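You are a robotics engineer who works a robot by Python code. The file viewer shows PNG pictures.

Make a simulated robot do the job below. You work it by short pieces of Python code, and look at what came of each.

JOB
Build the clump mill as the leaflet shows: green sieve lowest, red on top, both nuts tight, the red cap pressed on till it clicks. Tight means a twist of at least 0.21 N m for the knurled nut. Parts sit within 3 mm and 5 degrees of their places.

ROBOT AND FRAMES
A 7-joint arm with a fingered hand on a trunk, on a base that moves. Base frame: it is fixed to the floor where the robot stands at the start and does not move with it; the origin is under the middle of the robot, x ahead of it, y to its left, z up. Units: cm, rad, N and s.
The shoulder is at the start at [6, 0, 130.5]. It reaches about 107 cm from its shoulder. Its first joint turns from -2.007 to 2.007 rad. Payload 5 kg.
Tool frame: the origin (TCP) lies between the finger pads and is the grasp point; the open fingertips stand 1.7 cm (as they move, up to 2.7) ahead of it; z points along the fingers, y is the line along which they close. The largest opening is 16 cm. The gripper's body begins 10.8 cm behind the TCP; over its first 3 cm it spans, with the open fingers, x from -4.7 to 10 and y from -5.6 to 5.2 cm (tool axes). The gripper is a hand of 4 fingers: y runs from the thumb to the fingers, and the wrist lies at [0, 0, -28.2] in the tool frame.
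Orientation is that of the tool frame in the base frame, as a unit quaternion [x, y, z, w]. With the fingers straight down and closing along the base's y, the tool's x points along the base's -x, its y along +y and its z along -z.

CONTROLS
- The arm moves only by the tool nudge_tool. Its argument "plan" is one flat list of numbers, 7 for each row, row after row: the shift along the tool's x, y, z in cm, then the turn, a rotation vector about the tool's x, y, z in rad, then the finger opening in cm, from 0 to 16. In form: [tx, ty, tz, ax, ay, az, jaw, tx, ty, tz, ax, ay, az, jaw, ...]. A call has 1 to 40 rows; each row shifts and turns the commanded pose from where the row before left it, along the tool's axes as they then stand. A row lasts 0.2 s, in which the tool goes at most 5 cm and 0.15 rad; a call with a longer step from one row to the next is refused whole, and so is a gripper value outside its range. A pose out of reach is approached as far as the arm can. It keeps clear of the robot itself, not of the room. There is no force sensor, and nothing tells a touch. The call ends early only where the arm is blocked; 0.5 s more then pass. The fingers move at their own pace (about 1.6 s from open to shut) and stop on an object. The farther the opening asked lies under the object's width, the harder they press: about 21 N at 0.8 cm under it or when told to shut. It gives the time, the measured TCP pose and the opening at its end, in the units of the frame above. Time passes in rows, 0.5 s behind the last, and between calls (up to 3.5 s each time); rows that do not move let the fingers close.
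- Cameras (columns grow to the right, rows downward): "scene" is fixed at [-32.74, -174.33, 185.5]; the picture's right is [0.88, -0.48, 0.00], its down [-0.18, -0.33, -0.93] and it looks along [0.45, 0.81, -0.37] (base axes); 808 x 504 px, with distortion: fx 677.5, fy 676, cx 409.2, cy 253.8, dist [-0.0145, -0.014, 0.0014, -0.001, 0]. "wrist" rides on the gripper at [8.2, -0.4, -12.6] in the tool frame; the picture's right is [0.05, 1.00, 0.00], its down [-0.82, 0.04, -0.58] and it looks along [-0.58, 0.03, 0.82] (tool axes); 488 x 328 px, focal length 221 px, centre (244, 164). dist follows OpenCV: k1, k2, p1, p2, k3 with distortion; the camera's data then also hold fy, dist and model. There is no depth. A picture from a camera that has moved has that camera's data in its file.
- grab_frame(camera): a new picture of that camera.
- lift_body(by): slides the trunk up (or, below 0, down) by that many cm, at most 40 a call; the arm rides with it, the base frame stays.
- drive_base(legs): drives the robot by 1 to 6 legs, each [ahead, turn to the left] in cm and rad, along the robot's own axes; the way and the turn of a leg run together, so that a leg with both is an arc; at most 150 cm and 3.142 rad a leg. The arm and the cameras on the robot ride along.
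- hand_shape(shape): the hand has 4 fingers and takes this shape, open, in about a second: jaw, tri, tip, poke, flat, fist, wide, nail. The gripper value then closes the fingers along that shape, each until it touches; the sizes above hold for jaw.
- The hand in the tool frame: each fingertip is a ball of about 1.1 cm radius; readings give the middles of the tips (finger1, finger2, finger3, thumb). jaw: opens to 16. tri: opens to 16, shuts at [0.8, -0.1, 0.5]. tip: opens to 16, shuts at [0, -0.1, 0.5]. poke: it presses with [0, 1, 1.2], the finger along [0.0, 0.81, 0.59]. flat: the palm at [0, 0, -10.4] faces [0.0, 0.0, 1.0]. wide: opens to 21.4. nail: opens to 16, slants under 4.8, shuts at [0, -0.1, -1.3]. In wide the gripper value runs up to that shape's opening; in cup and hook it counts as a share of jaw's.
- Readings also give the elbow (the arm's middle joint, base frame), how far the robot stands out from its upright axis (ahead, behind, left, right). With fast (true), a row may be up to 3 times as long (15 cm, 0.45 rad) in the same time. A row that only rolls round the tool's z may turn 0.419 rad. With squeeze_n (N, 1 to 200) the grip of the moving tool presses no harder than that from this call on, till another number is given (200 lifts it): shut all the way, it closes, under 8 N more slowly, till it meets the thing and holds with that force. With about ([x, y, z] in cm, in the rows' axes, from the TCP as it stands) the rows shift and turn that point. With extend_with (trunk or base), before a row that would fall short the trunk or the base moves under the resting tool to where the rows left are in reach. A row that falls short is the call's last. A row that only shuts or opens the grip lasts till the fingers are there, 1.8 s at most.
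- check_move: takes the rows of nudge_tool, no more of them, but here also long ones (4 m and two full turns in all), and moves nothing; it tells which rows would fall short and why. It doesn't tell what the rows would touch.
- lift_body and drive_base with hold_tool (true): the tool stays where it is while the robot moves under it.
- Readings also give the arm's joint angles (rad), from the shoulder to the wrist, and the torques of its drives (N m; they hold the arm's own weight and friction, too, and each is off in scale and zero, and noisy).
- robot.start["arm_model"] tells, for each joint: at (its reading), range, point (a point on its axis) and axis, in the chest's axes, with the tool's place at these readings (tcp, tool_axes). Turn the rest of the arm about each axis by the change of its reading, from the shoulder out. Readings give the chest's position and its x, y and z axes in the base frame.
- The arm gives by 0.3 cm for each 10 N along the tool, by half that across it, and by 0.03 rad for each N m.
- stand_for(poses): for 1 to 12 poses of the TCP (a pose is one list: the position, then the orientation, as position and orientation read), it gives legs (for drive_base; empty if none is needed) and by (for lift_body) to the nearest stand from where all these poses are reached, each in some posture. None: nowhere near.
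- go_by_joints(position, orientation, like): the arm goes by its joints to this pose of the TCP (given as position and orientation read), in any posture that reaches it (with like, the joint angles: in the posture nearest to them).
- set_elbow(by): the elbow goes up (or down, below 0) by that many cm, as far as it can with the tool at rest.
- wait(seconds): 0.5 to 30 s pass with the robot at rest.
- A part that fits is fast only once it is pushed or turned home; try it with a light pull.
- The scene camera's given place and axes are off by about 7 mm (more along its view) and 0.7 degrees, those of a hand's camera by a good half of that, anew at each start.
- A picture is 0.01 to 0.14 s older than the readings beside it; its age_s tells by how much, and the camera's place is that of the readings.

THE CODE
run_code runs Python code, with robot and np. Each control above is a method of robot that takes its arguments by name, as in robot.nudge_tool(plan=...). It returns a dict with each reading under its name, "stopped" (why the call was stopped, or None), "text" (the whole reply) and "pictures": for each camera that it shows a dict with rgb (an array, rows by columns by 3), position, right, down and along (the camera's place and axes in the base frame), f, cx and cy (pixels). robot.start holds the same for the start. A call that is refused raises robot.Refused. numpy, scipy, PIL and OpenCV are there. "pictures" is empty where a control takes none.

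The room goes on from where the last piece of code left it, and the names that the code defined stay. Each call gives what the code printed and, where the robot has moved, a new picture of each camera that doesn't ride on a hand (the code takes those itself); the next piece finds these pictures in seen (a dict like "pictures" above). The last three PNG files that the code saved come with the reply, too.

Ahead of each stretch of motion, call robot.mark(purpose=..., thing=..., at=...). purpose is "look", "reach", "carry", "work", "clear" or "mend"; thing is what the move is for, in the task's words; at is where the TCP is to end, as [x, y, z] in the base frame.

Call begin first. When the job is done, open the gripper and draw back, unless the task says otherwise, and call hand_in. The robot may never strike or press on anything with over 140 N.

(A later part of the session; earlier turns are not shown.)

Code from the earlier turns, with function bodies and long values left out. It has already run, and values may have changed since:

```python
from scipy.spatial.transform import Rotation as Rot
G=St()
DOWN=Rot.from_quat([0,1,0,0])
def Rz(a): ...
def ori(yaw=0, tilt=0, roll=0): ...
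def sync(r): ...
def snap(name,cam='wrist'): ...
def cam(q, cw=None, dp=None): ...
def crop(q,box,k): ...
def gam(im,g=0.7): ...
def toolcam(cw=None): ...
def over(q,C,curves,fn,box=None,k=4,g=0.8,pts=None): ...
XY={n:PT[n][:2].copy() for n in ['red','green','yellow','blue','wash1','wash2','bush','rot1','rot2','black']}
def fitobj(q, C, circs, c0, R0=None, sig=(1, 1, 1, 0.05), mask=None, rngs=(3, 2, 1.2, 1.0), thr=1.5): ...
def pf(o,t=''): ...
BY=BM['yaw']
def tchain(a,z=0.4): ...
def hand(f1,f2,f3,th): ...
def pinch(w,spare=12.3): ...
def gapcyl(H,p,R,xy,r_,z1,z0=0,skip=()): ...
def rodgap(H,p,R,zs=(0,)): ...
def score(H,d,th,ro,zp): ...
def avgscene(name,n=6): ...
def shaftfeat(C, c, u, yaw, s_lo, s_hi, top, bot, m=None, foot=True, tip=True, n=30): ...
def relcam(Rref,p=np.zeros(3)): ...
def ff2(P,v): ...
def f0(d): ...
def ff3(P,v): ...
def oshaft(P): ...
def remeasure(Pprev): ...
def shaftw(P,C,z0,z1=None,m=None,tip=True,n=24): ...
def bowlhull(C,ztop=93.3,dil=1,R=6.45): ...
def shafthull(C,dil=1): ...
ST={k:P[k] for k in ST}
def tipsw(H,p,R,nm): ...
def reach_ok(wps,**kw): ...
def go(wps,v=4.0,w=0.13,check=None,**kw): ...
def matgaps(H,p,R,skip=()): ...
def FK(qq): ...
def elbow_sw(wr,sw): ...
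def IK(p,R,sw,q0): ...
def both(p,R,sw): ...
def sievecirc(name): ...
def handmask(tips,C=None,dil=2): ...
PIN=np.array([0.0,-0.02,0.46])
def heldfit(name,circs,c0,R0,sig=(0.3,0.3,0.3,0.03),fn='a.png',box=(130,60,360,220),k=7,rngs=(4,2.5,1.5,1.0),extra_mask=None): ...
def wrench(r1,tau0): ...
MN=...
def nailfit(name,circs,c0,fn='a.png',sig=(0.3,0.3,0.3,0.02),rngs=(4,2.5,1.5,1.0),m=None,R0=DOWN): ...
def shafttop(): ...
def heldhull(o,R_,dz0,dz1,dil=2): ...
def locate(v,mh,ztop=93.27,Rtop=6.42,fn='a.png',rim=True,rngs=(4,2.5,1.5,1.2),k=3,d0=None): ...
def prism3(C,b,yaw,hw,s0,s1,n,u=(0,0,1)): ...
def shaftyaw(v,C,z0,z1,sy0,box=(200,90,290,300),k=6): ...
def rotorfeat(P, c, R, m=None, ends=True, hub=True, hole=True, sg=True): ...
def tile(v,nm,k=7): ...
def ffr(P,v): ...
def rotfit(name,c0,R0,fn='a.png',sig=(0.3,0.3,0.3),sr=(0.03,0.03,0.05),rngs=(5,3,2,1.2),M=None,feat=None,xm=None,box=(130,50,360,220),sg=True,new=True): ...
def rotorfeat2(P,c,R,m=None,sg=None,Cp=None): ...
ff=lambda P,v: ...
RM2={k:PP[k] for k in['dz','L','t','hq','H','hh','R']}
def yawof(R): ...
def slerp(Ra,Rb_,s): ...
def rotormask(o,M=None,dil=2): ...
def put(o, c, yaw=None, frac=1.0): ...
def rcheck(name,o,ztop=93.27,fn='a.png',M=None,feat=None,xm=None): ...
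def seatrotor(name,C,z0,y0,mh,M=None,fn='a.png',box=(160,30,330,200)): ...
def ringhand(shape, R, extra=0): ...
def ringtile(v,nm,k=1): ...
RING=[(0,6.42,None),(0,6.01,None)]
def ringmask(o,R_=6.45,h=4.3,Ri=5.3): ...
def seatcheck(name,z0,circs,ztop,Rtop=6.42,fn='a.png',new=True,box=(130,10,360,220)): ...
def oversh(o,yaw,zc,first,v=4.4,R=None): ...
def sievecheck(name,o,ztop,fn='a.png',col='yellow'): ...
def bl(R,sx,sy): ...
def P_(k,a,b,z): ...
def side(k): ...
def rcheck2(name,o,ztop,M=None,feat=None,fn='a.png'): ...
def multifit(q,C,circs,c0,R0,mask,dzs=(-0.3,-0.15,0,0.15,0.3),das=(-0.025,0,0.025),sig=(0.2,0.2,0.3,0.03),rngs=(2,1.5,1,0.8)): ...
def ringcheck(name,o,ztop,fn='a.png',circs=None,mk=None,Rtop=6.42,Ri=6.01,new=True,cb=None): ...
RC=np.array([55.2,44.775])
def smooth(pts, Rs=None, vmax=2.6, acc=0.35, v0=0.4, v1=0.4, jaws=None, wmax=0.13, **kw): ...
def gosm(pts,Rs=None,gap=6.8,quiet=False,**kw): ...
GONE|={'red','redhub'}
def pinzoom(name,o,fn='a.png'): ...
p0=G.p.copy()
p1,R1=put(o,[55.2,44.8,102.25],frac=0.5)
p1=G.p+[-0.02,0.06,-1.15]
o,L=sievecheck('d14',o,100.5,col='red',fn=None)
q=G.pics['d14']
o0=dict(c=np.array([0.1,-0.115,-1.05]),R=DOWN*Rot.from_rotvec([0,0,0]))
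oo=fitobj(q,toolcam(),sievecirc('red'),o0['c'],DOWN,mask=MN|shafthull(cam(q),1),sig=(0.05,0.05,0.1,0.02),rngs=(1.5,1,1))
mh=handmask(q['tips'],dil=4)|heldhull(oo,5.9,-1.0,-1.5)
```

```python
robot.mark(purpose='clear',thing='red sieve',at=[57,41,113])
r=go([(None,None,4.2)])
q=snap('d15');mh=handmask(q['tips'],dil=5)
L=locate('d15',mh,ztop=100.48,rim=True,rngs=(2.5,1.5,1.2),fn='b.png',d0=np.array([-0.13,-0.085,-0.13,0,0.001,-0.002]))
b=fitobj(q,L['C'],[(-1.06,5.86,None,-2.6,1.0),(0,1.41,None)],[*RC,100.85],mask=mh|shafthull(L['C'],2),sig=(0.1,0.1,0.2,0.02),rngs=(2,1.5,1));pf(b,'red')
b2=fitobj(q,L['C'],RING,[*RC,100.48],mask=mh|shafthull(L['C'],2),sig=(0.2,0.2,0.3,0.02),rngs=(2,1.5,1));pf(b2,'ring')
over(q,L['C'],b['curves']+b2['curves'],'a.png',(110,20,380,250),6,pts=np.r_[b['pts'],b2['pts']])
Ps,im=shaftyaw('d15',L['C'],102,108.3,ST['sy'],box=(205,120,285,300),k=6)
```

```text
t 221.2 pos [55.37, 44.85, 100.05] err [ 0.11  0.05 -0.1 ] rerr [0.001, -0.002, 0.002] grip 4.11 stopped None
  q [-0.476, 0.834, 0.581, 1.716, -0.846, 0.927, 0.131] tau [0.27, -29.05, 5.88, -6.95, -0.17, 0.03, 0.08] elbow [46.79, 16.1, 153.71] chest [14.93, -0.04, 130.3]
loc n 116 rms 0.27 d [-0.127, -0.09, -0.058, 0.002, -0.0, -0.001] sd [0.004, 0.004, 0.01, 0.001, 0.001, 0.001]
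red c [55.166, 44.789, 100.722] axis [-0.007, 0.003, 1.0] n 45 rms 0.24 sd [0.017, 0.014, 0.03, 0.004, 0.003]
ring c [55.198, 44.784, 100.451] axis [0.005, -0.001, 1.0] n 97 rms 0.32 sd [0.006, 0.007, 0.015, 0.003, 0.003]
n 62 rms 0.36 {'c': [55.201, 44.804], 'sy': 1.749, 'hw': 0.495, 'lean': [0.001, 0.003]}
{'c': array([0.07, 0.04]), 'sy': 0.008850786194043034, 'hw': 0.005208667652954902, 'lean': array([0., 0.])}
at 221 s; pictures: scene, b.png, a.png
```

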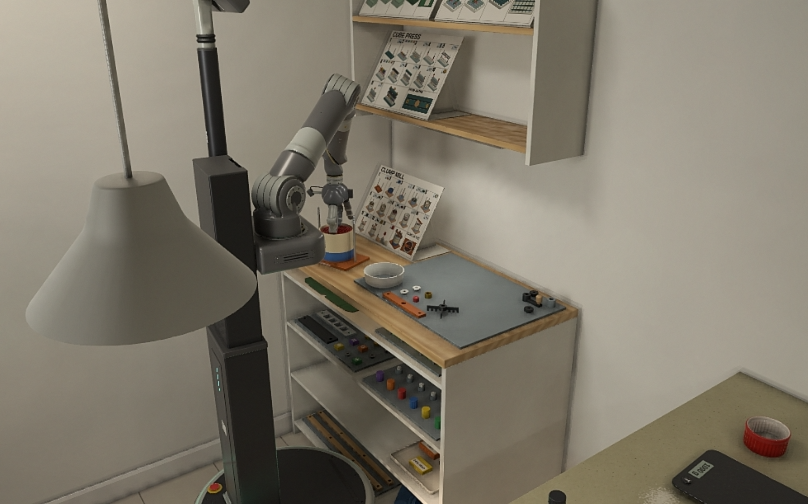

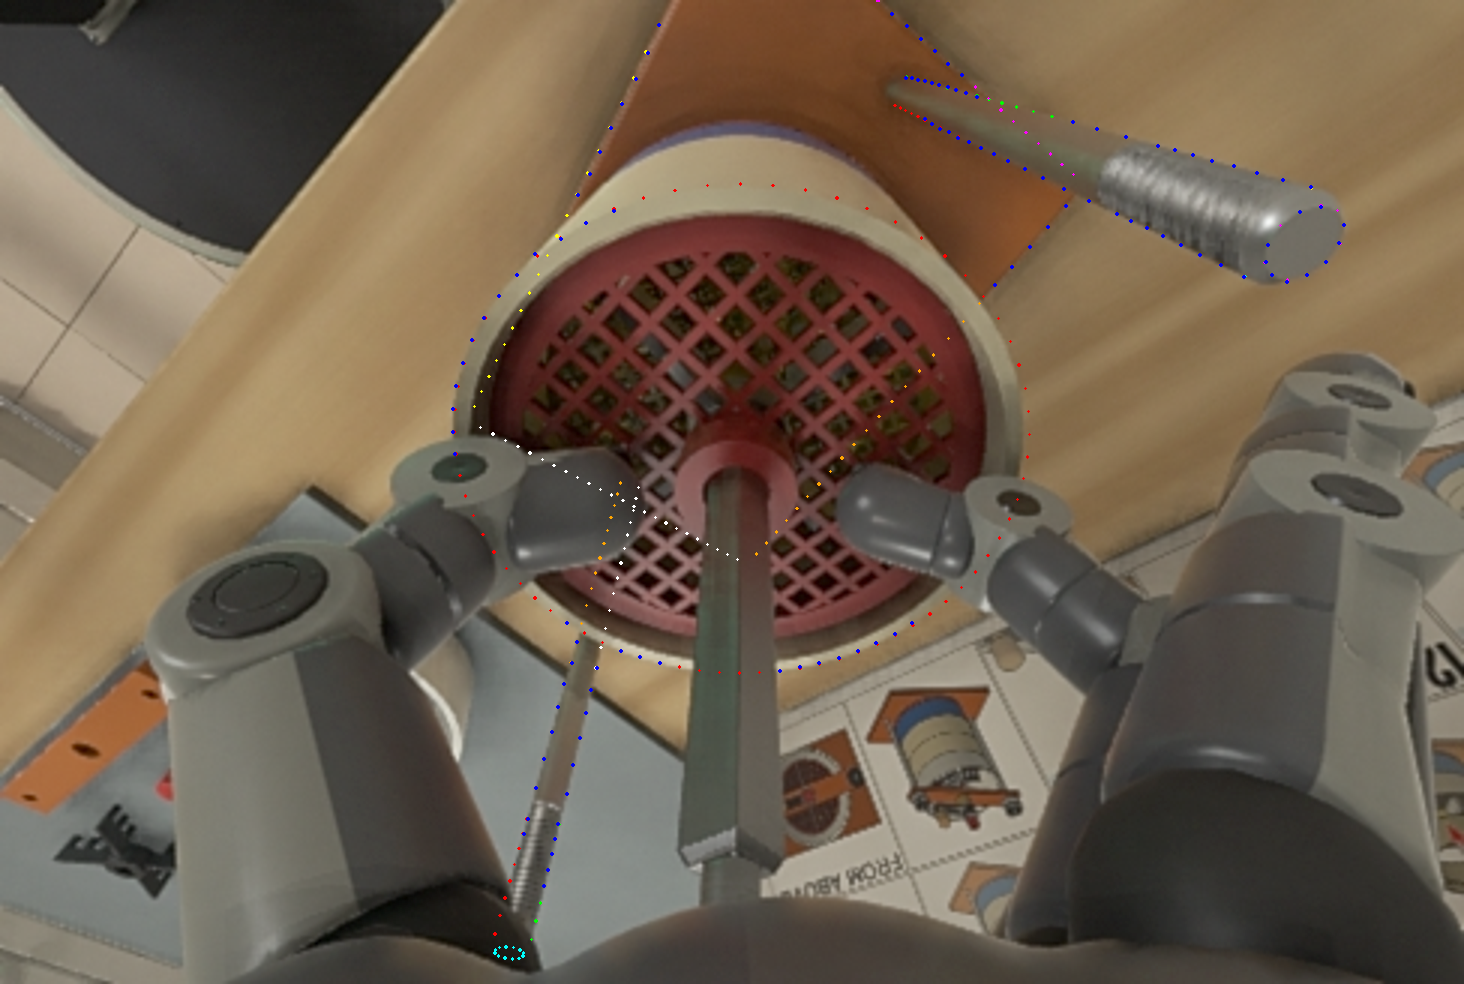

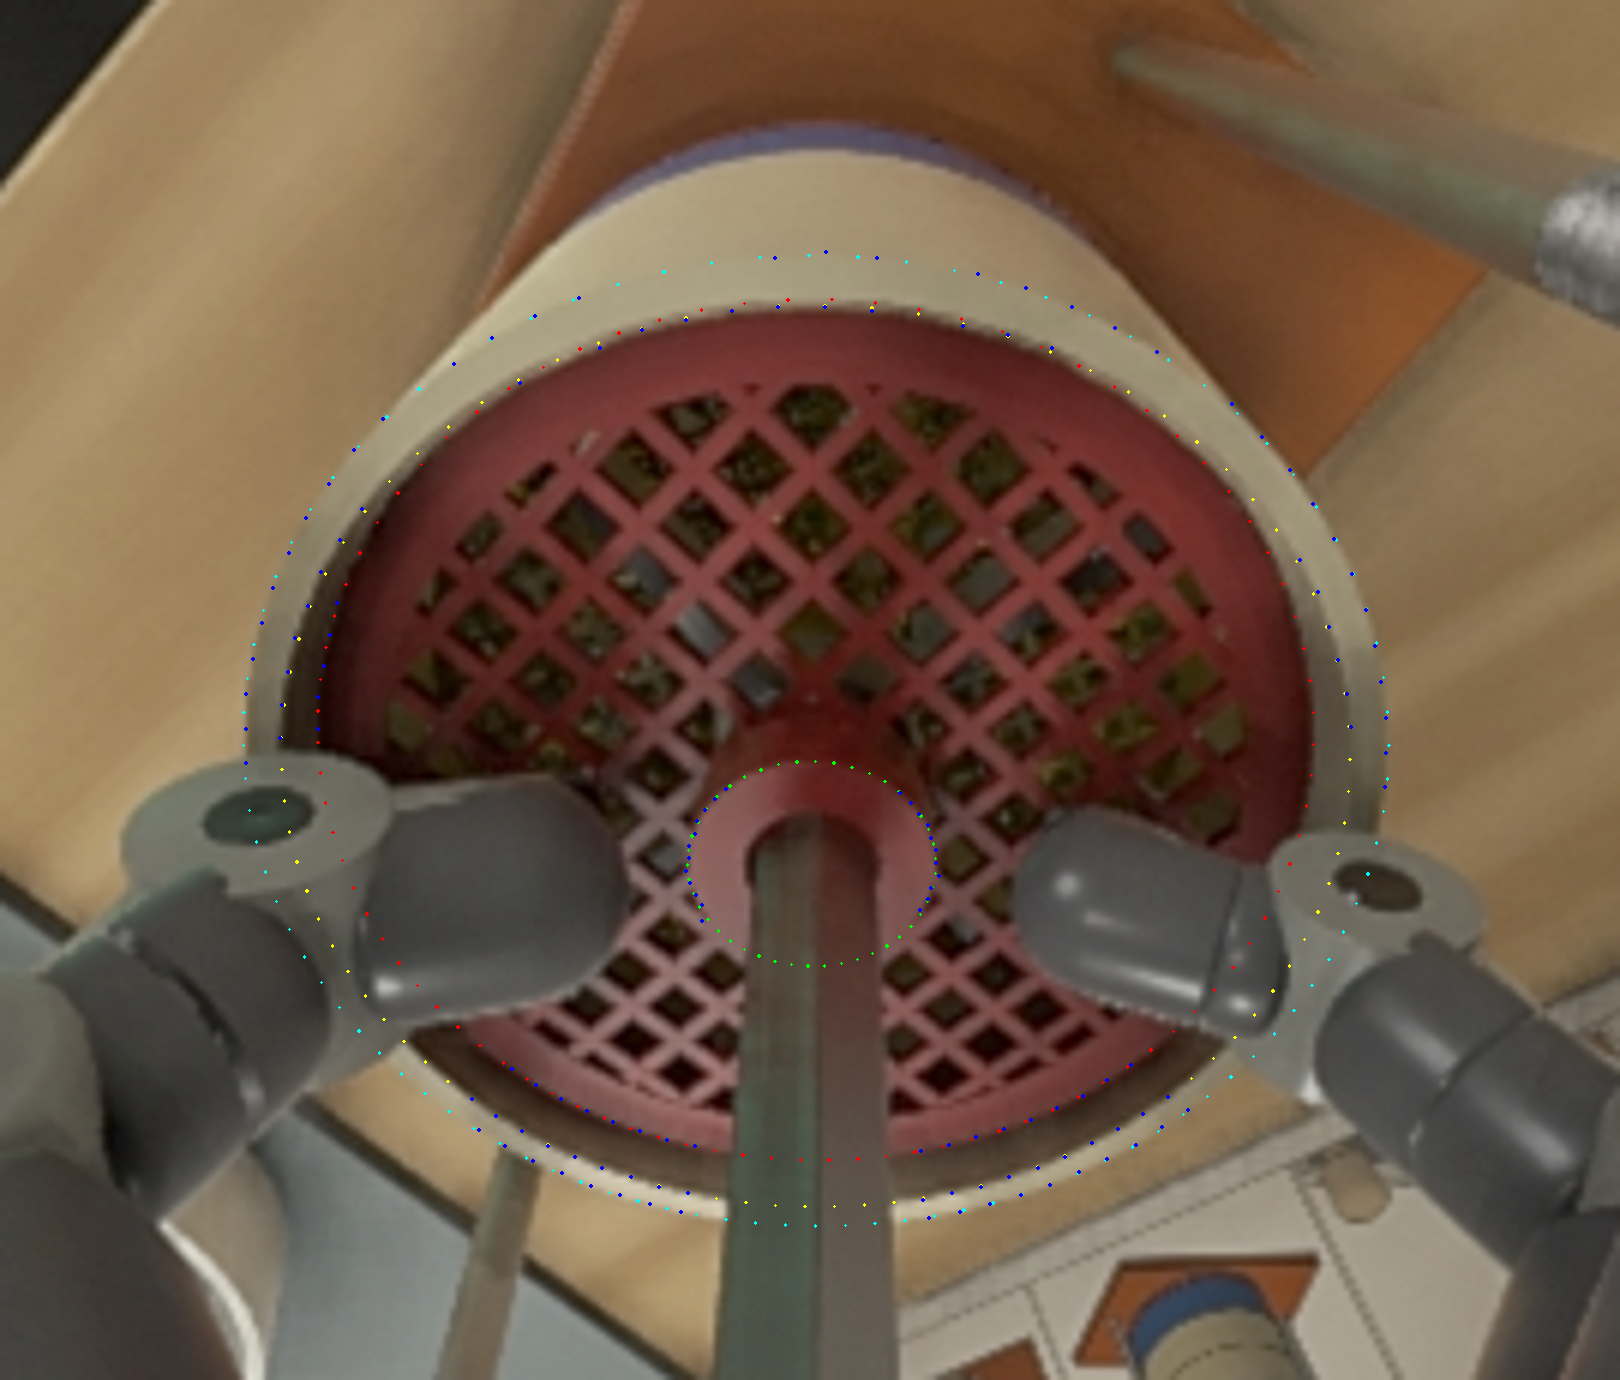

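```python
ST['sy']=1.745
gosm([[55.25,44.83,109.5],[55.6,44.2,112.3],[57,40,113.0]],vmax=3.6,acc=1.2,v0=1.0,v1=1.5,quiet=True)
robot.mark(purpose='reach',thing='black rotor',at=[*XY['black'],90.9])
r=robot.hand_shape(shape='tip');G.last=r;G.jaw=16
Rg=ori(0.917-3*np.pi/4,0,0.04);hub=np.array([*XY['black'],90.88]);pg=hub-[0,0,0.42]-Rg.apply(PIN)
print(matgaps(pinch(4.2,10),pg,Rg,skip=('black',)))
r=gosm([[62.5,12,105.5],pg+[-0.6,3,7.5],pg+[0,0,3.7],pg+[0,0,1.3]],[slerp(G.R,Rg,0.7),Rg,Rg,Rg],jaws=[8,4.3,4.3,4.3],vmax=4.6,acc=1.0,v0=1.5,v1=0.8);print(r['fingertips'])
o=rotfit('k1',G.R.inv().apply(hub-np.array(r['position'])),G.R.inv()*Rz(0.917),M=RM2,feat=rotorfeat2,sr=(0.01,0.01,0.03),rngs=(3,2,1.2,1),box=(160,60,330,210))
print(np.array(r['position'])+G.R.apply(o['c']))
gam(crop(G.pics['k1'],(160,60,330,210),8),0.6).save('b.png')
```

```text
7 rows, shelf 16.1
{'mat': (0.6, 'th')}
17 rows, shelf 15.8
t 228.0 pos [66.89, -12.27, 92.51] err [0.07 0.13 0.29] rerr [-0.001, -0.001, -0.001] grip 4.34 stopped None
  q [0.518, 0.77, 0.279, 2.037, -0.621, 0.421, -0.068] tau [-0.35, -26.4, 2.46, -3.93, -0.17, -0.17, 0.12] elbow [46.72, -13.43, 155.47] chest [14.95, 0.03, 130.29]
[[3.06, 12.46, -1.49], [0.0, 3.31, 0.71], [-2.98, 12.16, -1.29], [0.07, -3.38, 0.41]]
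n 114 rms 0.31 c [-0.122, -0.046, 1.63] axis [-0.006, 0.036, -0.999] r [0.001, -0.007, 0.003] sd [0.021, 0.006, 0.037] [0.005, 0.005, 0.002]
[ 66.93 -12.39  90.88]
at 228 s; pictures: scene, a.png, b.png
```

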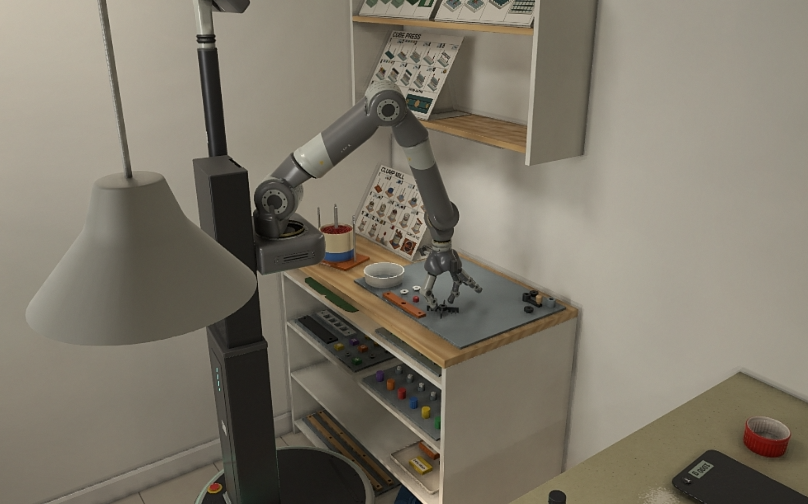

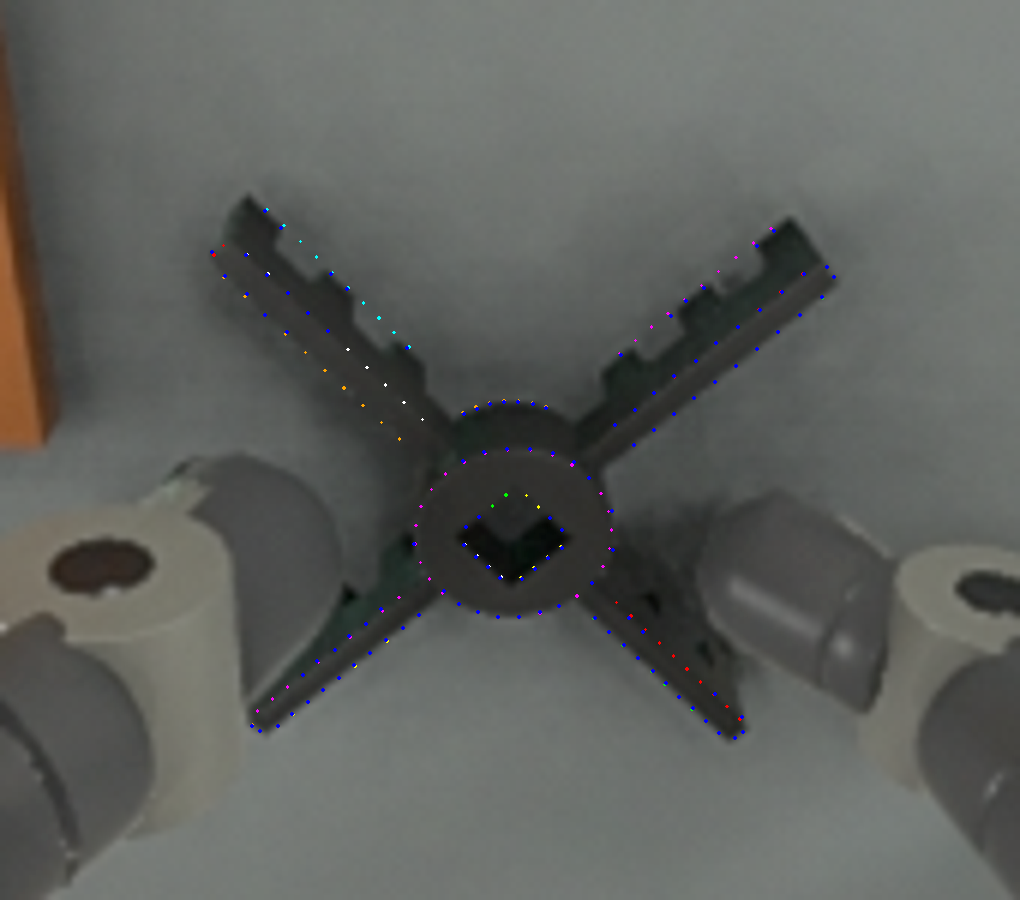

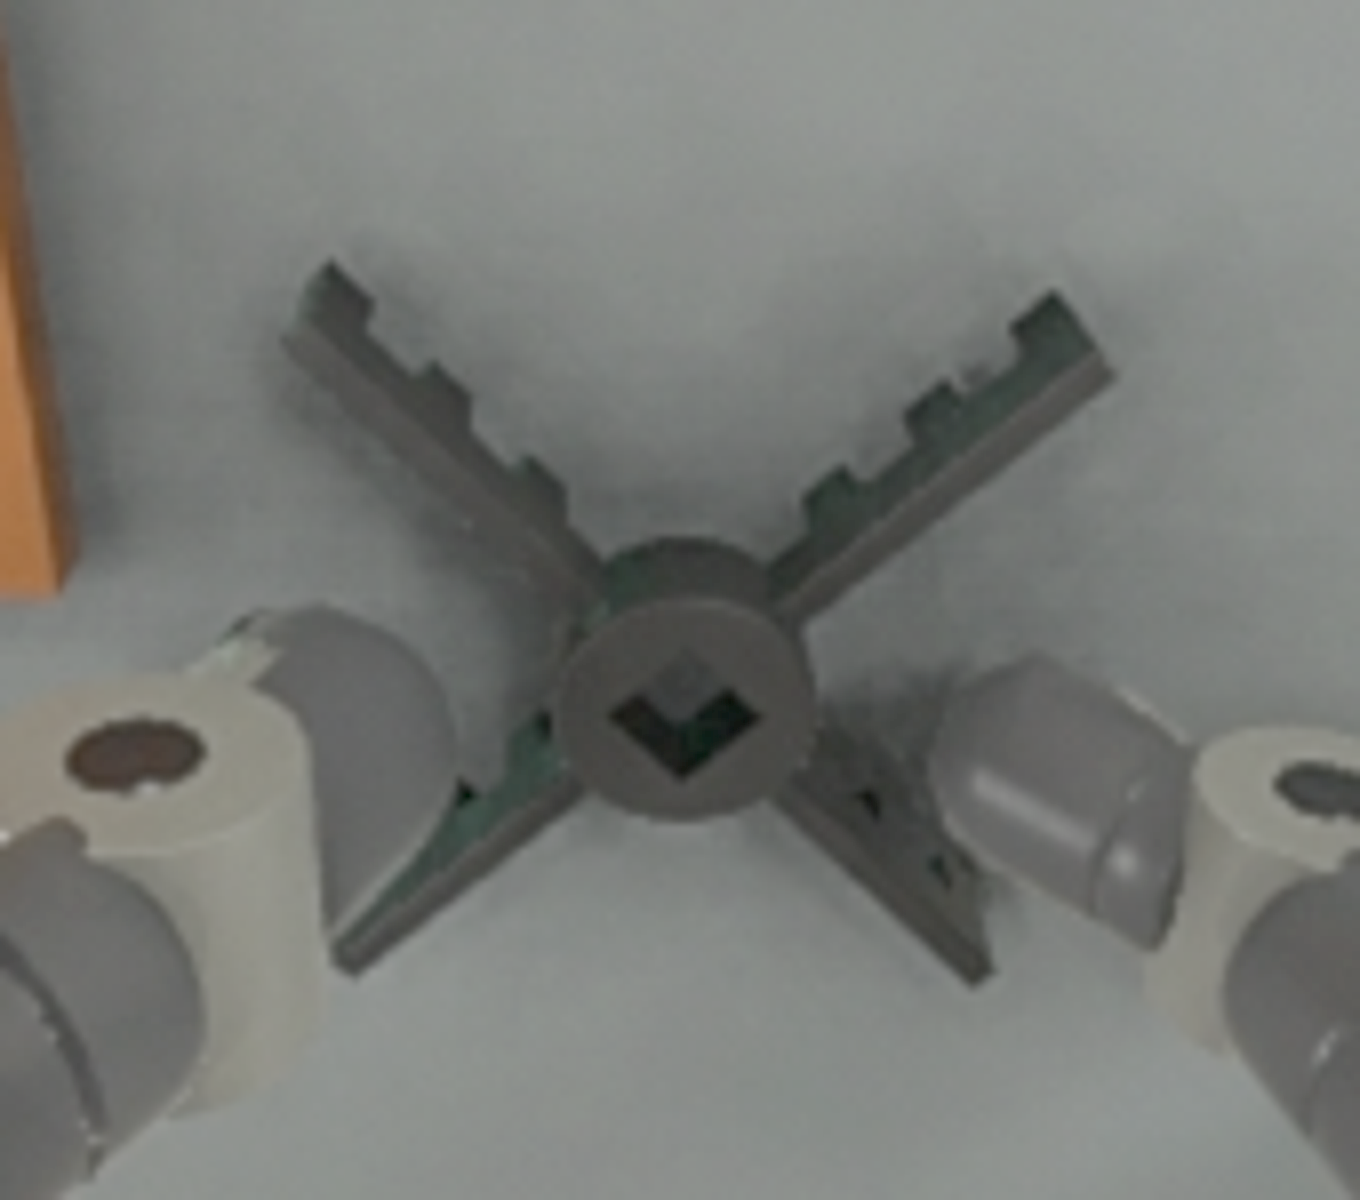

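```python
sync(G.last)
d=G.R.apply(o['c']-[0.02,-0.08,-0.05])
go([(G.p+d*[1,1,0.4],None,4.1),(G.p+d,None,3.6,0.55)],quiet=True)
o=rotfit('k2',[0,-0.08,-0.05],o['R'],M=RM2,feat=rotorfeat2,rngs=(3,2,1.2,1),sr=(0.01,0.01,0.02),fn=None)
pre=[] if abs(o['c'][0]-0.02)<0.13 else [(G.p+G.R.apply([(o['c'][0]-0.02)*0.6,0,0]),None,3.3)]
go(pre+[(None,None,0)],hold=2,squeeze_n=7);print(G.last['fingertips'])
o=rotfit('k3',o['c'],o['R'],M=RM2,feat=rotorfeat2,rngs=(3,2,1.2,1),sr=(0.01,0.01,0.02),fn=None)
robot.mark(purpose='carry',thing='black rotor',at=[55.2,44.9,102.1])
r=go([(G.p+[0,0,2.4],None,None,0.8)]);print(r['fingertips'])
o=rotfit('k4',o['c'],o['R'],M=RM2,feat=rotorfeat2,rngs=(2,1.2,1),box=(160,60,330,210));print(G.R.apply(o['axis']))
```

```text
n 121 rms 0.19 c [0.065, 0.014, 0.017] axis [-0.008, 0.031, -0.999] r [-0.002, -0.004, 0.002] sd [0.018, 0.005, 0.03] [0.005, 0.005, 0.002]
t 231.0 pos [66.93, -12.48, 90.7] err [-0.08 -0.08 -0.13] rerr [-0.0, 0.003, 0.001] grip 2.42 stopped None
  q [0.501, 0.808, 0.255, 2.019, -0.627, 0.394, -0.052] tau [0.19, -26.06, 2.5, -5.44, -0.09, -0.44, 0.21] elbow [48.26, -13.49, 154.39] chest [14.92, 0.03, 130.29]
[[3.0, 10.29, 0.12], [-0.06, 1.93, 0.63], [-2.98, 10.37, -0.01], [0.0, -2.59, 0.36]]
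n 105 rms 0.27 c [0.094, -0.136, -0.072] axis [-0.008, 0.024, -1.0] r [-0.005, -0.005, 0.003] sd [0.021, 0.006, 0.033] [0.005, 0.005, 0.002]
t 232.1 pos [67.04, -12.58, 93.29] err [ 0.03 -0.18  0.06] rerr [-0.001, -0.001, 0.001] grip 2.42 stopped None
  q [0.531, 0.754, 0.288, 2.037, -0.614, 0.436, -0.089] tau [0.44, -26.42, 4.14, -4.69, 0.13, 0.03, 0.01] elbow [47.03, -13.55, 155.86] chest [14.95, 0.03, 130.29]
[[3.02, 9.54, 0.49], [-0.06, 1.93, 0.63], [-2.99, 9.43, 0.42], [0.0, -2.59, 0.36]]
n 90 rms 0.37 c [0.1, -0.128, -0.061] axis [-0.002, 0.026, -1.0] r [-0.002, 0.005, -0.002] sd [0.021, 0.007, 0.033] [0.006, 0.007, 0.003]
[-0.01 -0.    1.  ]
at 232 s; pictures: scene, a.png
```

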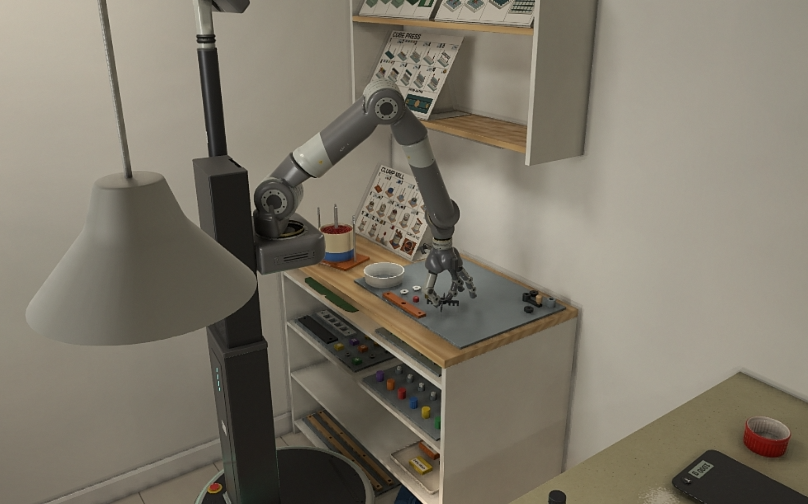

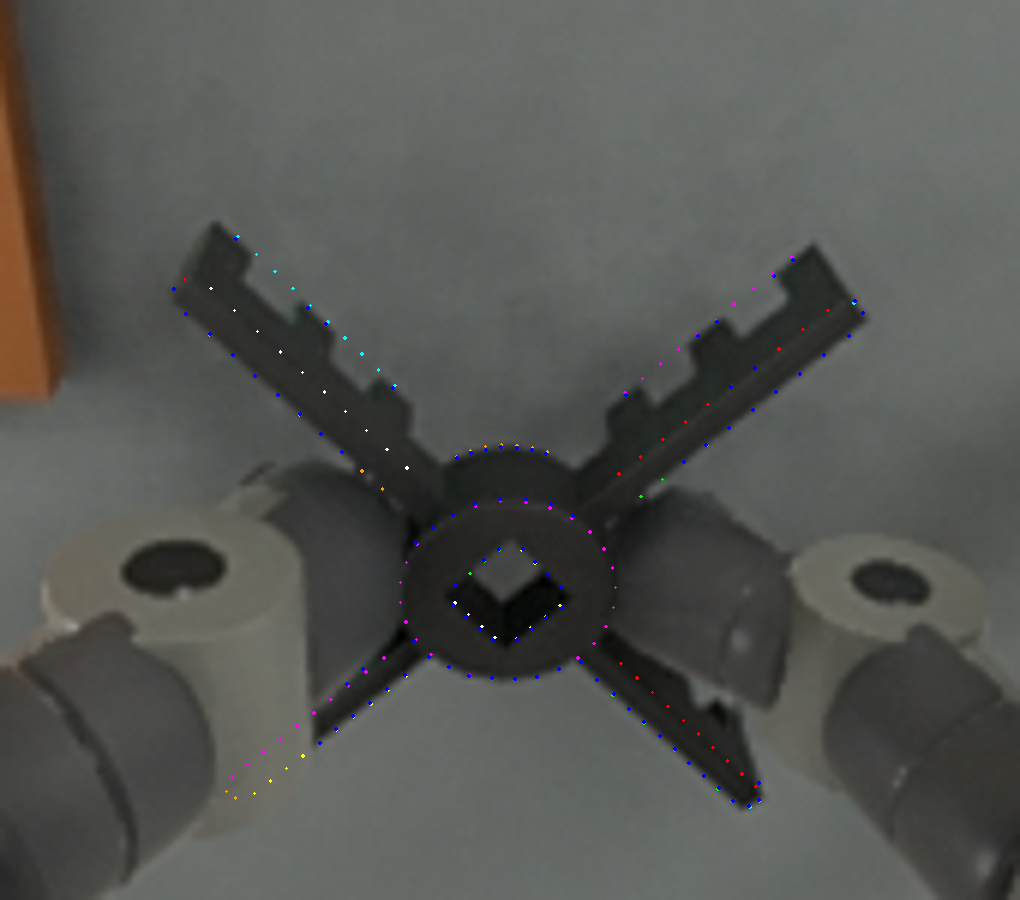

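```python
sync(G.last);GONE.add('black')
Rl=Rz(ST['sy'])*o['R'].inv();print(yawof(Rl*DOWN.inv()));pt=np.array([*ST['c'],112.25])-Rl.apply(o['c']);R0_=G.R
r=gosm([[66.6,-10.5,97.5],[64.5,3,105],[60,25,112.7],pt+[1.2,-5,1.6],pt+[0,-0.2,0.9],pt],[R0_,slerp(R0_,Rl,0.35),slerp(R0_,Rl,0.85),Rl,Rl,Rl],vmax=3.6,acc=0.45,v0=0.6,v1=0.45);print(r['fingertips'])
o,L=rcheck2('k5',o,100.48)
Ps,im=shaftyaw('k5',L['C'],102,107.3,ST['sy'])
```

```text
-0.6172962980665891
25 rows, shelf 15.5
t 237.4 pos [55.46, 44.87, 112.22] err [0.09 0.01 0.03] rerr [0.002, 0.002, -0.0] grip 2.33 stopped None
  q [-0.377, 0.632, 0.71, 1.724, -0.796, 1.103, 0.035] tau [0.99, -26.24, 5.54, -8.66, -0.19, -0.11, 0.13] elbow [43.5, 11.84, 159.81] chest [14.94, 0.04, 130.32]
[[2.97, 9.41, 0.5], [-0.01, 1.99, 0.49], [-2.99, 9.43, 0.42], [0.01, -2.54, 0.33]]
n 104 rms 0.28 c [0.085, -0.044, -0.011] axis [0.003, 0.031, -1.0] r [-0.001, 0.007, 0.01] sd [0.018, 0.006, 0.029] [0.006, 0.006, 0.003]
loc n 96 rms 0.25 d [0.064, -0.004, -0.03, -0.001, 0.001, 0.001] sd [0.016, 0.015, 0.033, 0.001, 0.001, 0.001]
hub [55.325, 44.922, 112.072] axis [0.0, 0.004, 1.0] yaw 1.7550822388585066 tcp [ 55.42  44.91 112.06]
n 63 rms 0.29 {'c': [55.246, 44.89], 'sy': 1.742, 'hw': 0.502, 'lean': [-0.003, -0.003]}
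{'c': array([0.07, 0.04]), 'sy': 0.01419692634811685, 'hw': 0.006860450343171052, 'lean': array([0., 0.])}
at 237 s; pictures: scene, a.png
```

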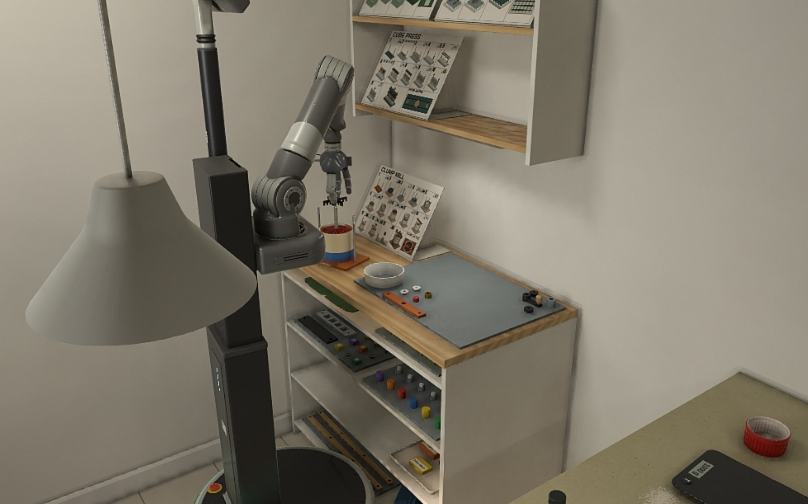

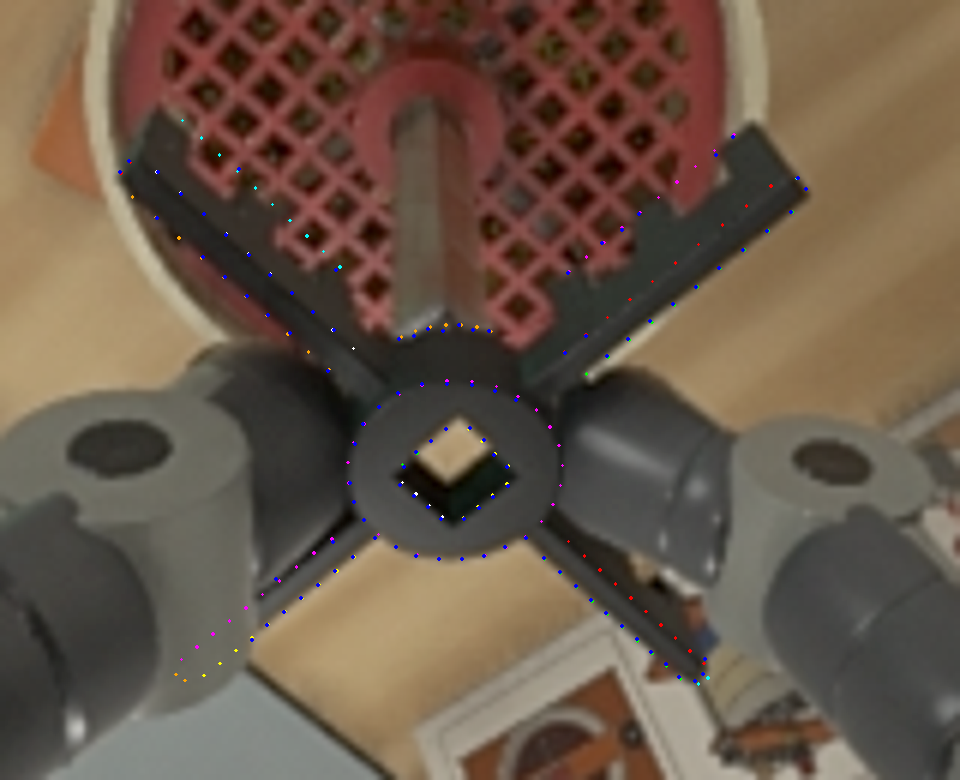

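```python
p1,R1=put(o,[55.22,44.83,110.5],ST['sy'],0.7)
r=go([(p1+[0,0,1.05],R1,None),(p1,R1,None,0.4)])
o,L=rcheck2('k6',o,100.48,fn=None);pinzoom('k6',o)
```

```text
t 238.4 pos [55.29, 44.86, 110.52] err [-0.02  0.04  0.03] rerr [-0.003, -0.0, 0.0] grip 2.28 stopped None
  q [-0.389, 0.651, 0.695, 1.742, -0.801, 1.063, 0.072] tau [0.59, -27.13, 6.12, -8.32, -0.18, -0.09, 0.18] elbow [43.72, 12.42, 159.36] chest [14.95, 0.07, 130.32]
n 109 rms 0.35 c [0.059, -0.006, 0.025] axis [0.004, 0.054, -0.999] r [0.016, 0.017, -0.003] sd [0.019, 0.006, 0.03] [0.007, 0.006, 0.003]
loc n 116 rms 0.44 d [-0.067, 0.037, -0.005, -0.001, -0.001, -0.0] sd [0.012, 0.012, 0.02, 0.001, 0.001, 0.001]
hub [55.151, 44.873, 110.414] axis [0.013, 0.023, 1.0] yaw 1.7429797468161539 tcp [ 55.2   44.84 110.44]
at 238 s; pictures: scene, a.png
```

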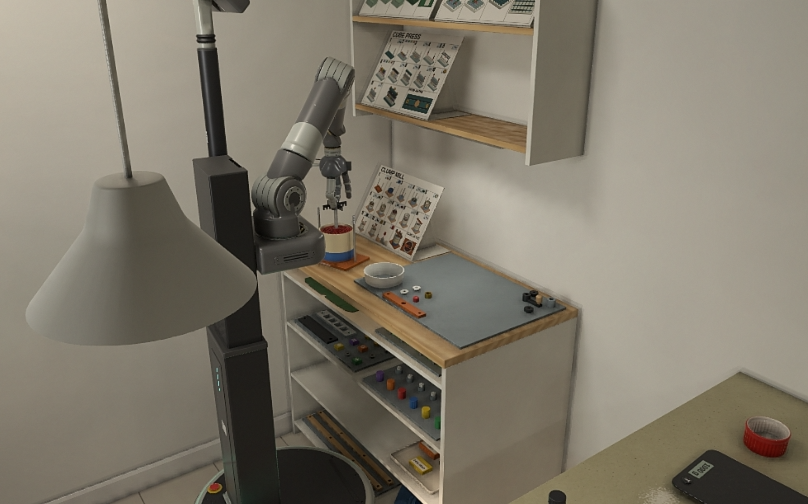

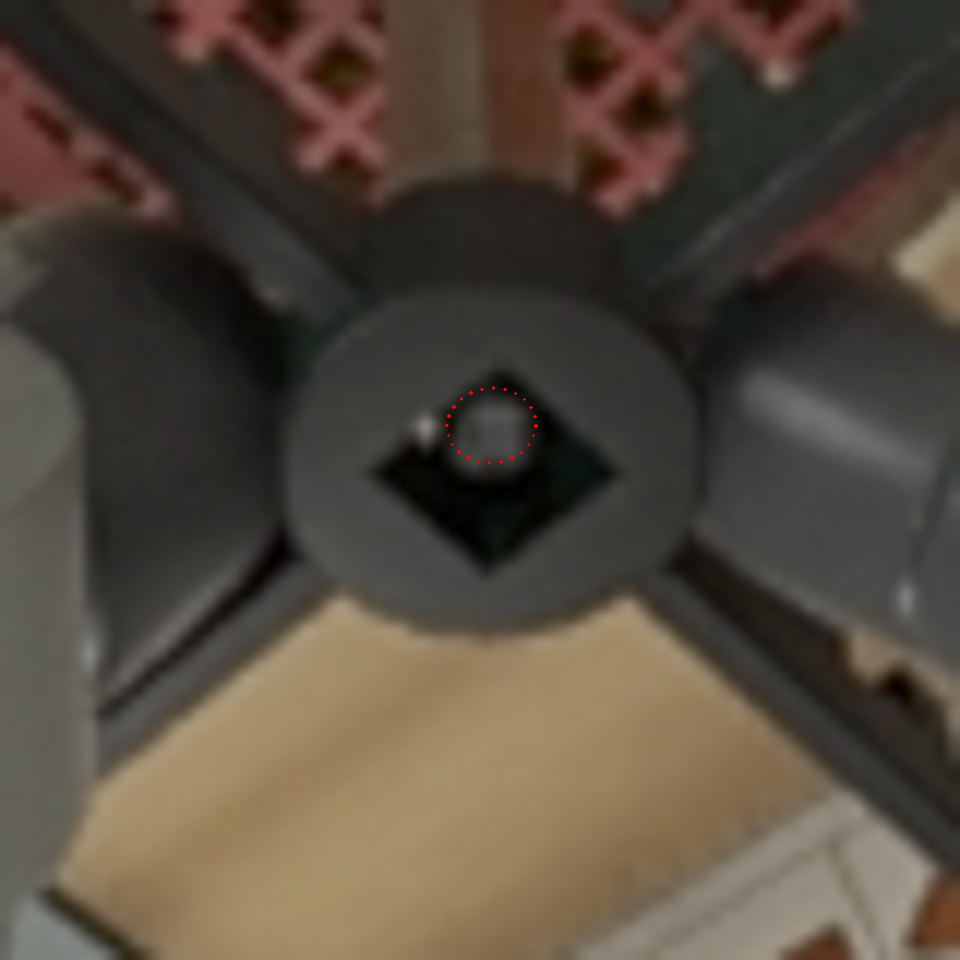

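```python
p1,R1=put(o,[55.2,44.84,109.0],ST['sy'],0.4)
r=go([(p1+[0,0,1.1],R1,None),(p1,R1,None,0.38)])
o,L=rcheck2('k7',o,100.48)
for yw in(-0.62,-0.45,-0.3): print(yw,[rodgap(pinch(2.6,sp),[*ST['c'],102.1],ori(yw,0,0.04),zs=(0,2,4,6)) for sp in(9.4,12.4)])
```

```text
t 239.5 pos [55.43, 44.77, 109.21] err [ 0.18 -0.04  0.18] rerr [-0.001, 0.001, -0.003] grip 2.28 stopped None
  q [-0.393, 0.668, 0.682, 1.754, -0.808, 1.021, 0.096] tau [1.17, -26.84, 6.21, -7.77, 0.07, -0.19, 0.22] elbow [44.41, 12.66, 158.89] chest [14.96, 0.07, 130.32]
n 82 rms 0.24 c [0.064, -0.009, 0.027] axis [0.002, 0.06, -0.998] r [0.005, 0.003, -0.003] sd [0.021, 0.007, 0.034] [0.006, 0.006, 0.003]
loc n 121 rms 0.42 d [0.033, -0.037, -0.086, -0.001, 0.001, -0.003] sd [0.01, 0.01, 0.016, 0.001, 0.001, 0.001]
hub [55.318, 44.874, 109.06] axis [0.015, 0.021, 1.0] yaw 1.7360084212422637 tcp [ 55.37  44.84 109.09]
-0.62 [[(3.7, 'f1'), (5.7, 'th')], [(4.1, 'f1'), (5.7, 'th')]]
-0.45 [[(2.5, 'f1'), (4.8, 'th')], [(2.9, 'f1'), (4.8, 'th')]]
-0.3 [[(1.4, 'f1'), (3.8, 'th')], [(1.8, 'f1'), (3.8, 'th')]]
at 240 s; pictures: scene, a.png
```

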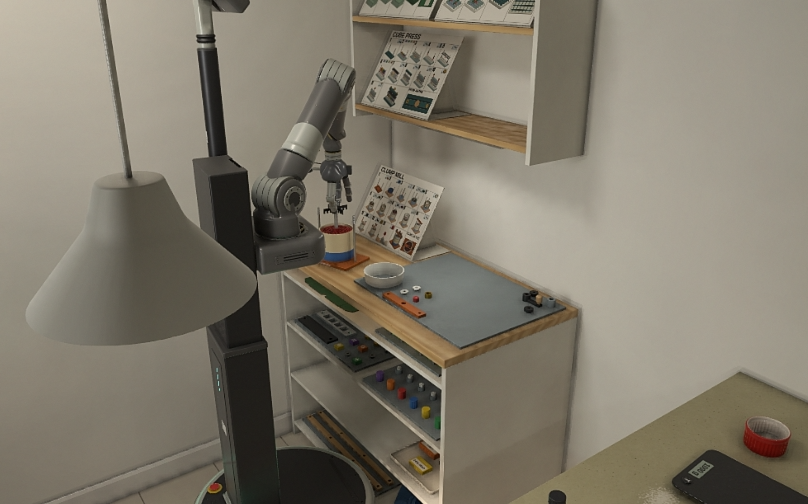

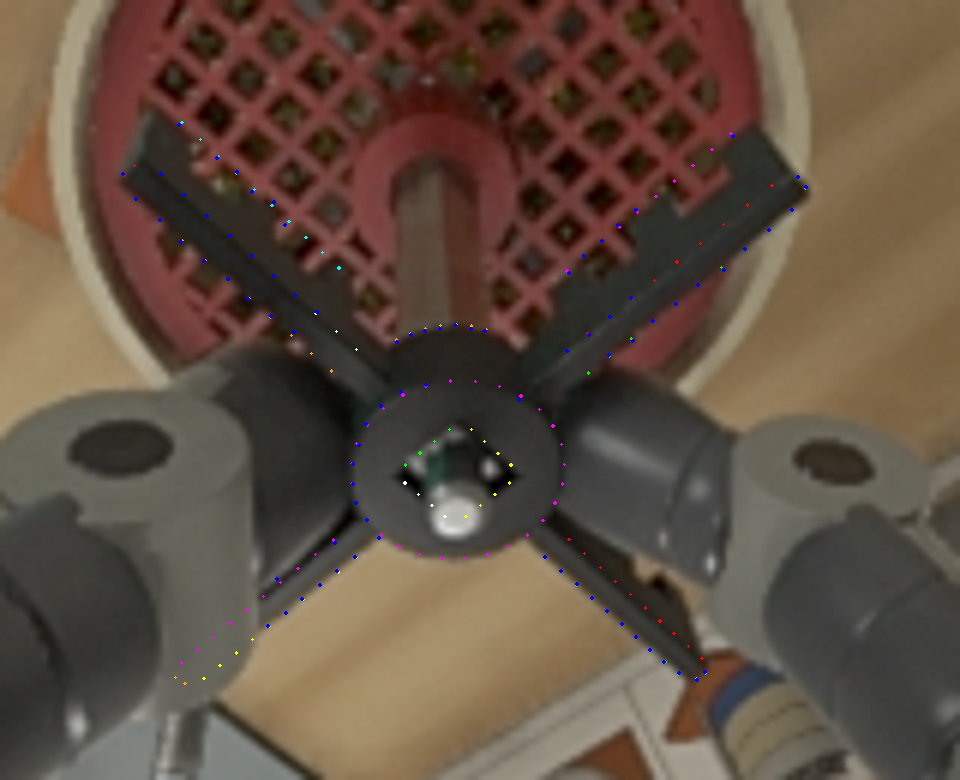

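```python
yT=BY+np.pi/2+0.025
pa,Ra=put(o,[55.21,44.82,103.6],yT,1.0);Ra=slerp(Rz(yT-yawof(G.R*o['R']))*G.R,Ra,0.5);pa=np.array([55.21,44.82,103.6])-Ra.apply(o['c'])
r=go([(pa,Ra,None,1.1),(pa-[0,0,1.2],Ra,None,0.45)],w=0.07)
o,L=rcheck2('k8',o,100.48)
Ps,im=shaftyaw('k8',L['C'],103.5,108.3,2.0,box=(205,120,285,300),k=6);im.save('b.png')
```

```text
t 241.6 pos [55.22, 44.85, 102.54] err [-0.05  0.04  0.11] rerr [0.007, -0.003, 0.004] grip 2.27 stopped None
  q [-0.374, 0.791, 0.693, 1.791, -0.92, 0.885, -0.061] tau [0.1, -26.85, 7.24, -7.57, -0.24, -0.21, 0.12] elbow [47.44, 13.56, 155.68] chest [14.91, -0.01, 130.35]
n 74 rms 0.22 c [0.091, -0.009, -0.002] axis [0.007, 0.059, -0.998] r [-0.004, 0.003, -0.003] sd [0.019, 0.007, 0.032] [0.006, 0.007, 0.003]
loc n 115 rms 0.26 d [0.07, -0.108, -0.088, -0.0, 0.0, 0.0] sd [0.005, 0.007, 0.011, 0.001, 0.001, 0.001]
hub [55.185, 44.772, 102.419] axis [-0.004, 0.004, 1.0] yaw 2.0398459751801914 tcp [ 55.27  44.75 102.42]
n 69 rms 0.26 {'c': [55.201, 44.792], 'sy': 2.004, 'hw': 0.496, 'lean': [-0.002, -0.01]}
{'c': array([0.08, 0.02]), 'sy': 0.007989792721339014, 'hw': 0.005230114489918051, 'lean': array([0., 0.])}
at 242 s; pictures: scene, a.png, b.png
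```

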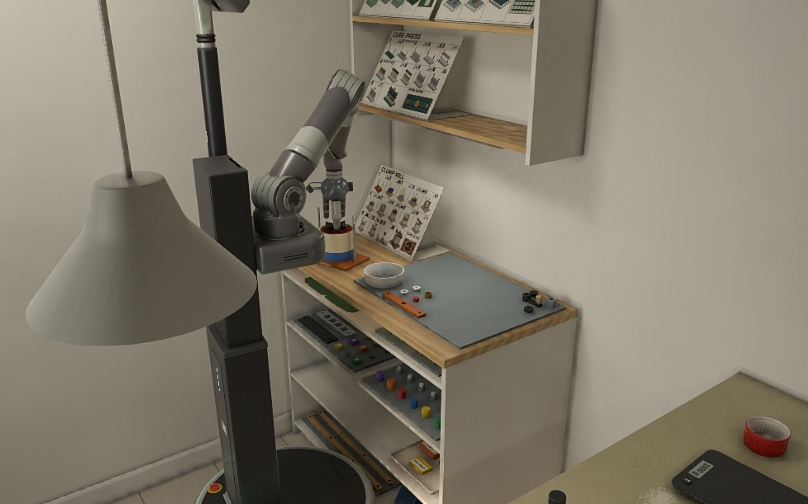

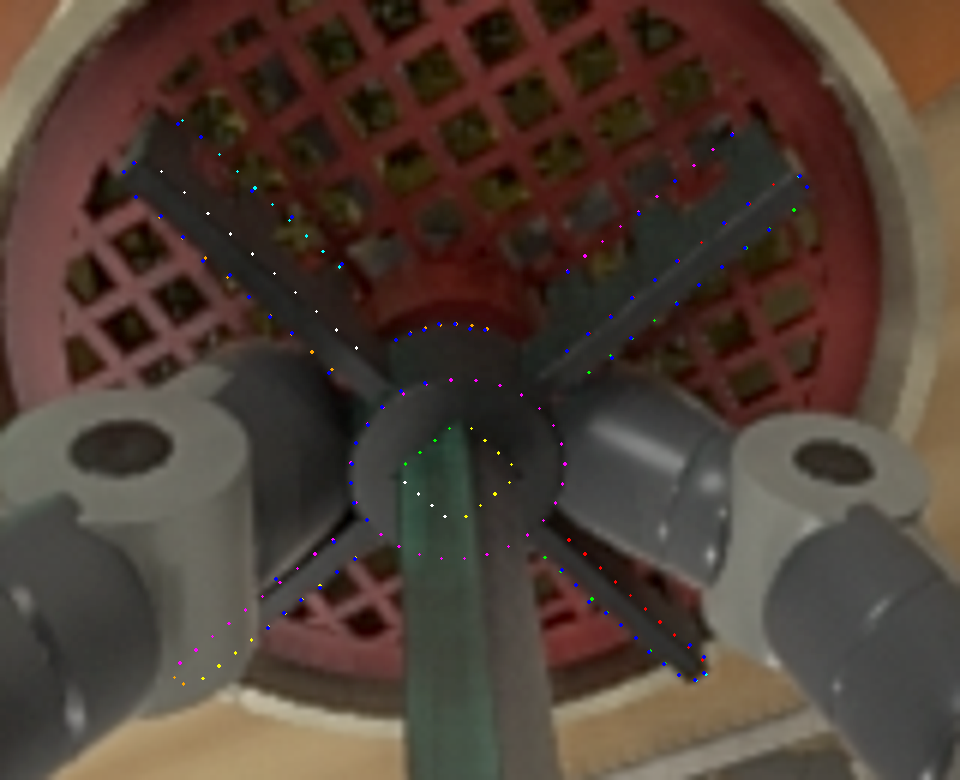

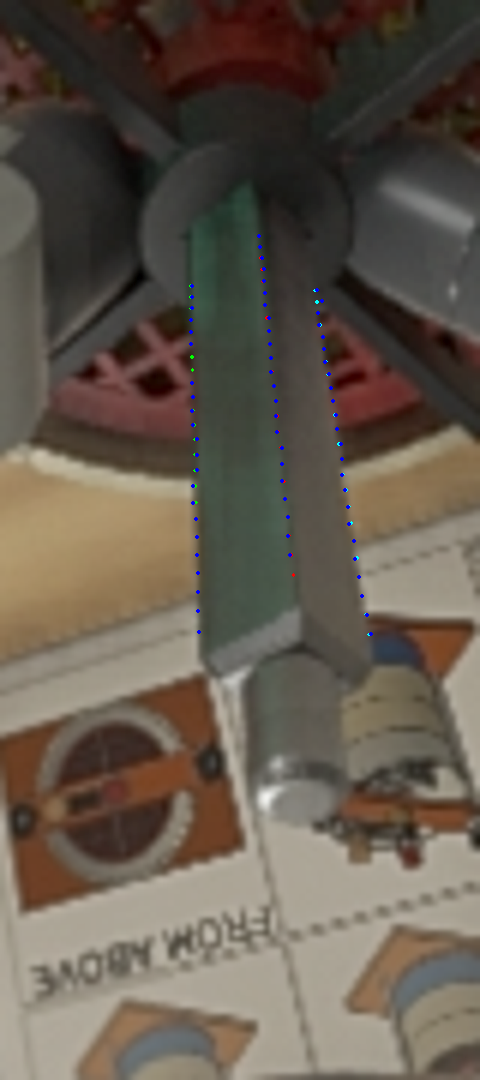

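```python
go([(G.p+[0.02,0.07,-0.2],None,None)],quiet=True)
robot.mark(purpose='clear',thing='black rotor',at=[57,41,113])
r=go([(None,None,4.2)])
q=snap('k9');mh=handmask(q['tips']);L=locate('k9',mh|rotormask(o),ztop=100.48,fn='b.png')
P=seatrotor('k9',L['C'],102.15,2.04,mh,box=(140,40,350,220))
Ps,im=shaftyaw('k9',L['C'],103.5,108.3,2.0,box=(205,120,285,300),k=6)
```

```text
t 243.7 pos [55.38, 45.11, 102.41] err [0.09 0.29 0.19] rerr [0.0, 0.002, -0.002] grip 4.16 stopped None
  q [-0.379, 0.798, 0.689, 1.784, -0.922, 0.883, -0.059] tau [0.34, -27.26, 7.03, -6.66, -0.08, -0.02, 0.08] elbow [47.62, 13.75, 155.43] chest [14.92, -0.0, 130.35]
loc n 125 rms 0.25 d [-0.12, -0.072, -0.105, 0.0, -0.0, -0.001] sd [0.005, 0.007, 0.012, 0.001, 0.001, 0.001]
n 102 rms 0.44 {'c': [55.208, 44.882], 'z': 102.023, 'y': 2.036}
{'c': array([0.02, 0.01]), 'z': 0.03560531274832112, 'y': 0.001245671045202992}
n 66 rms 0.26 {'c': [55.228, 44.914], 'sy': 2.002, 'hw': 0.491, 'lean': [-0.001, -0.001]}
{'c': array([0.08, 0.02]), 'sy': 0.008326964914051955, 'hw': 0.0052261704712469265, 'lean': array([0., 0.])}
at 244 s; pictures: scene, b.png, a.png
```

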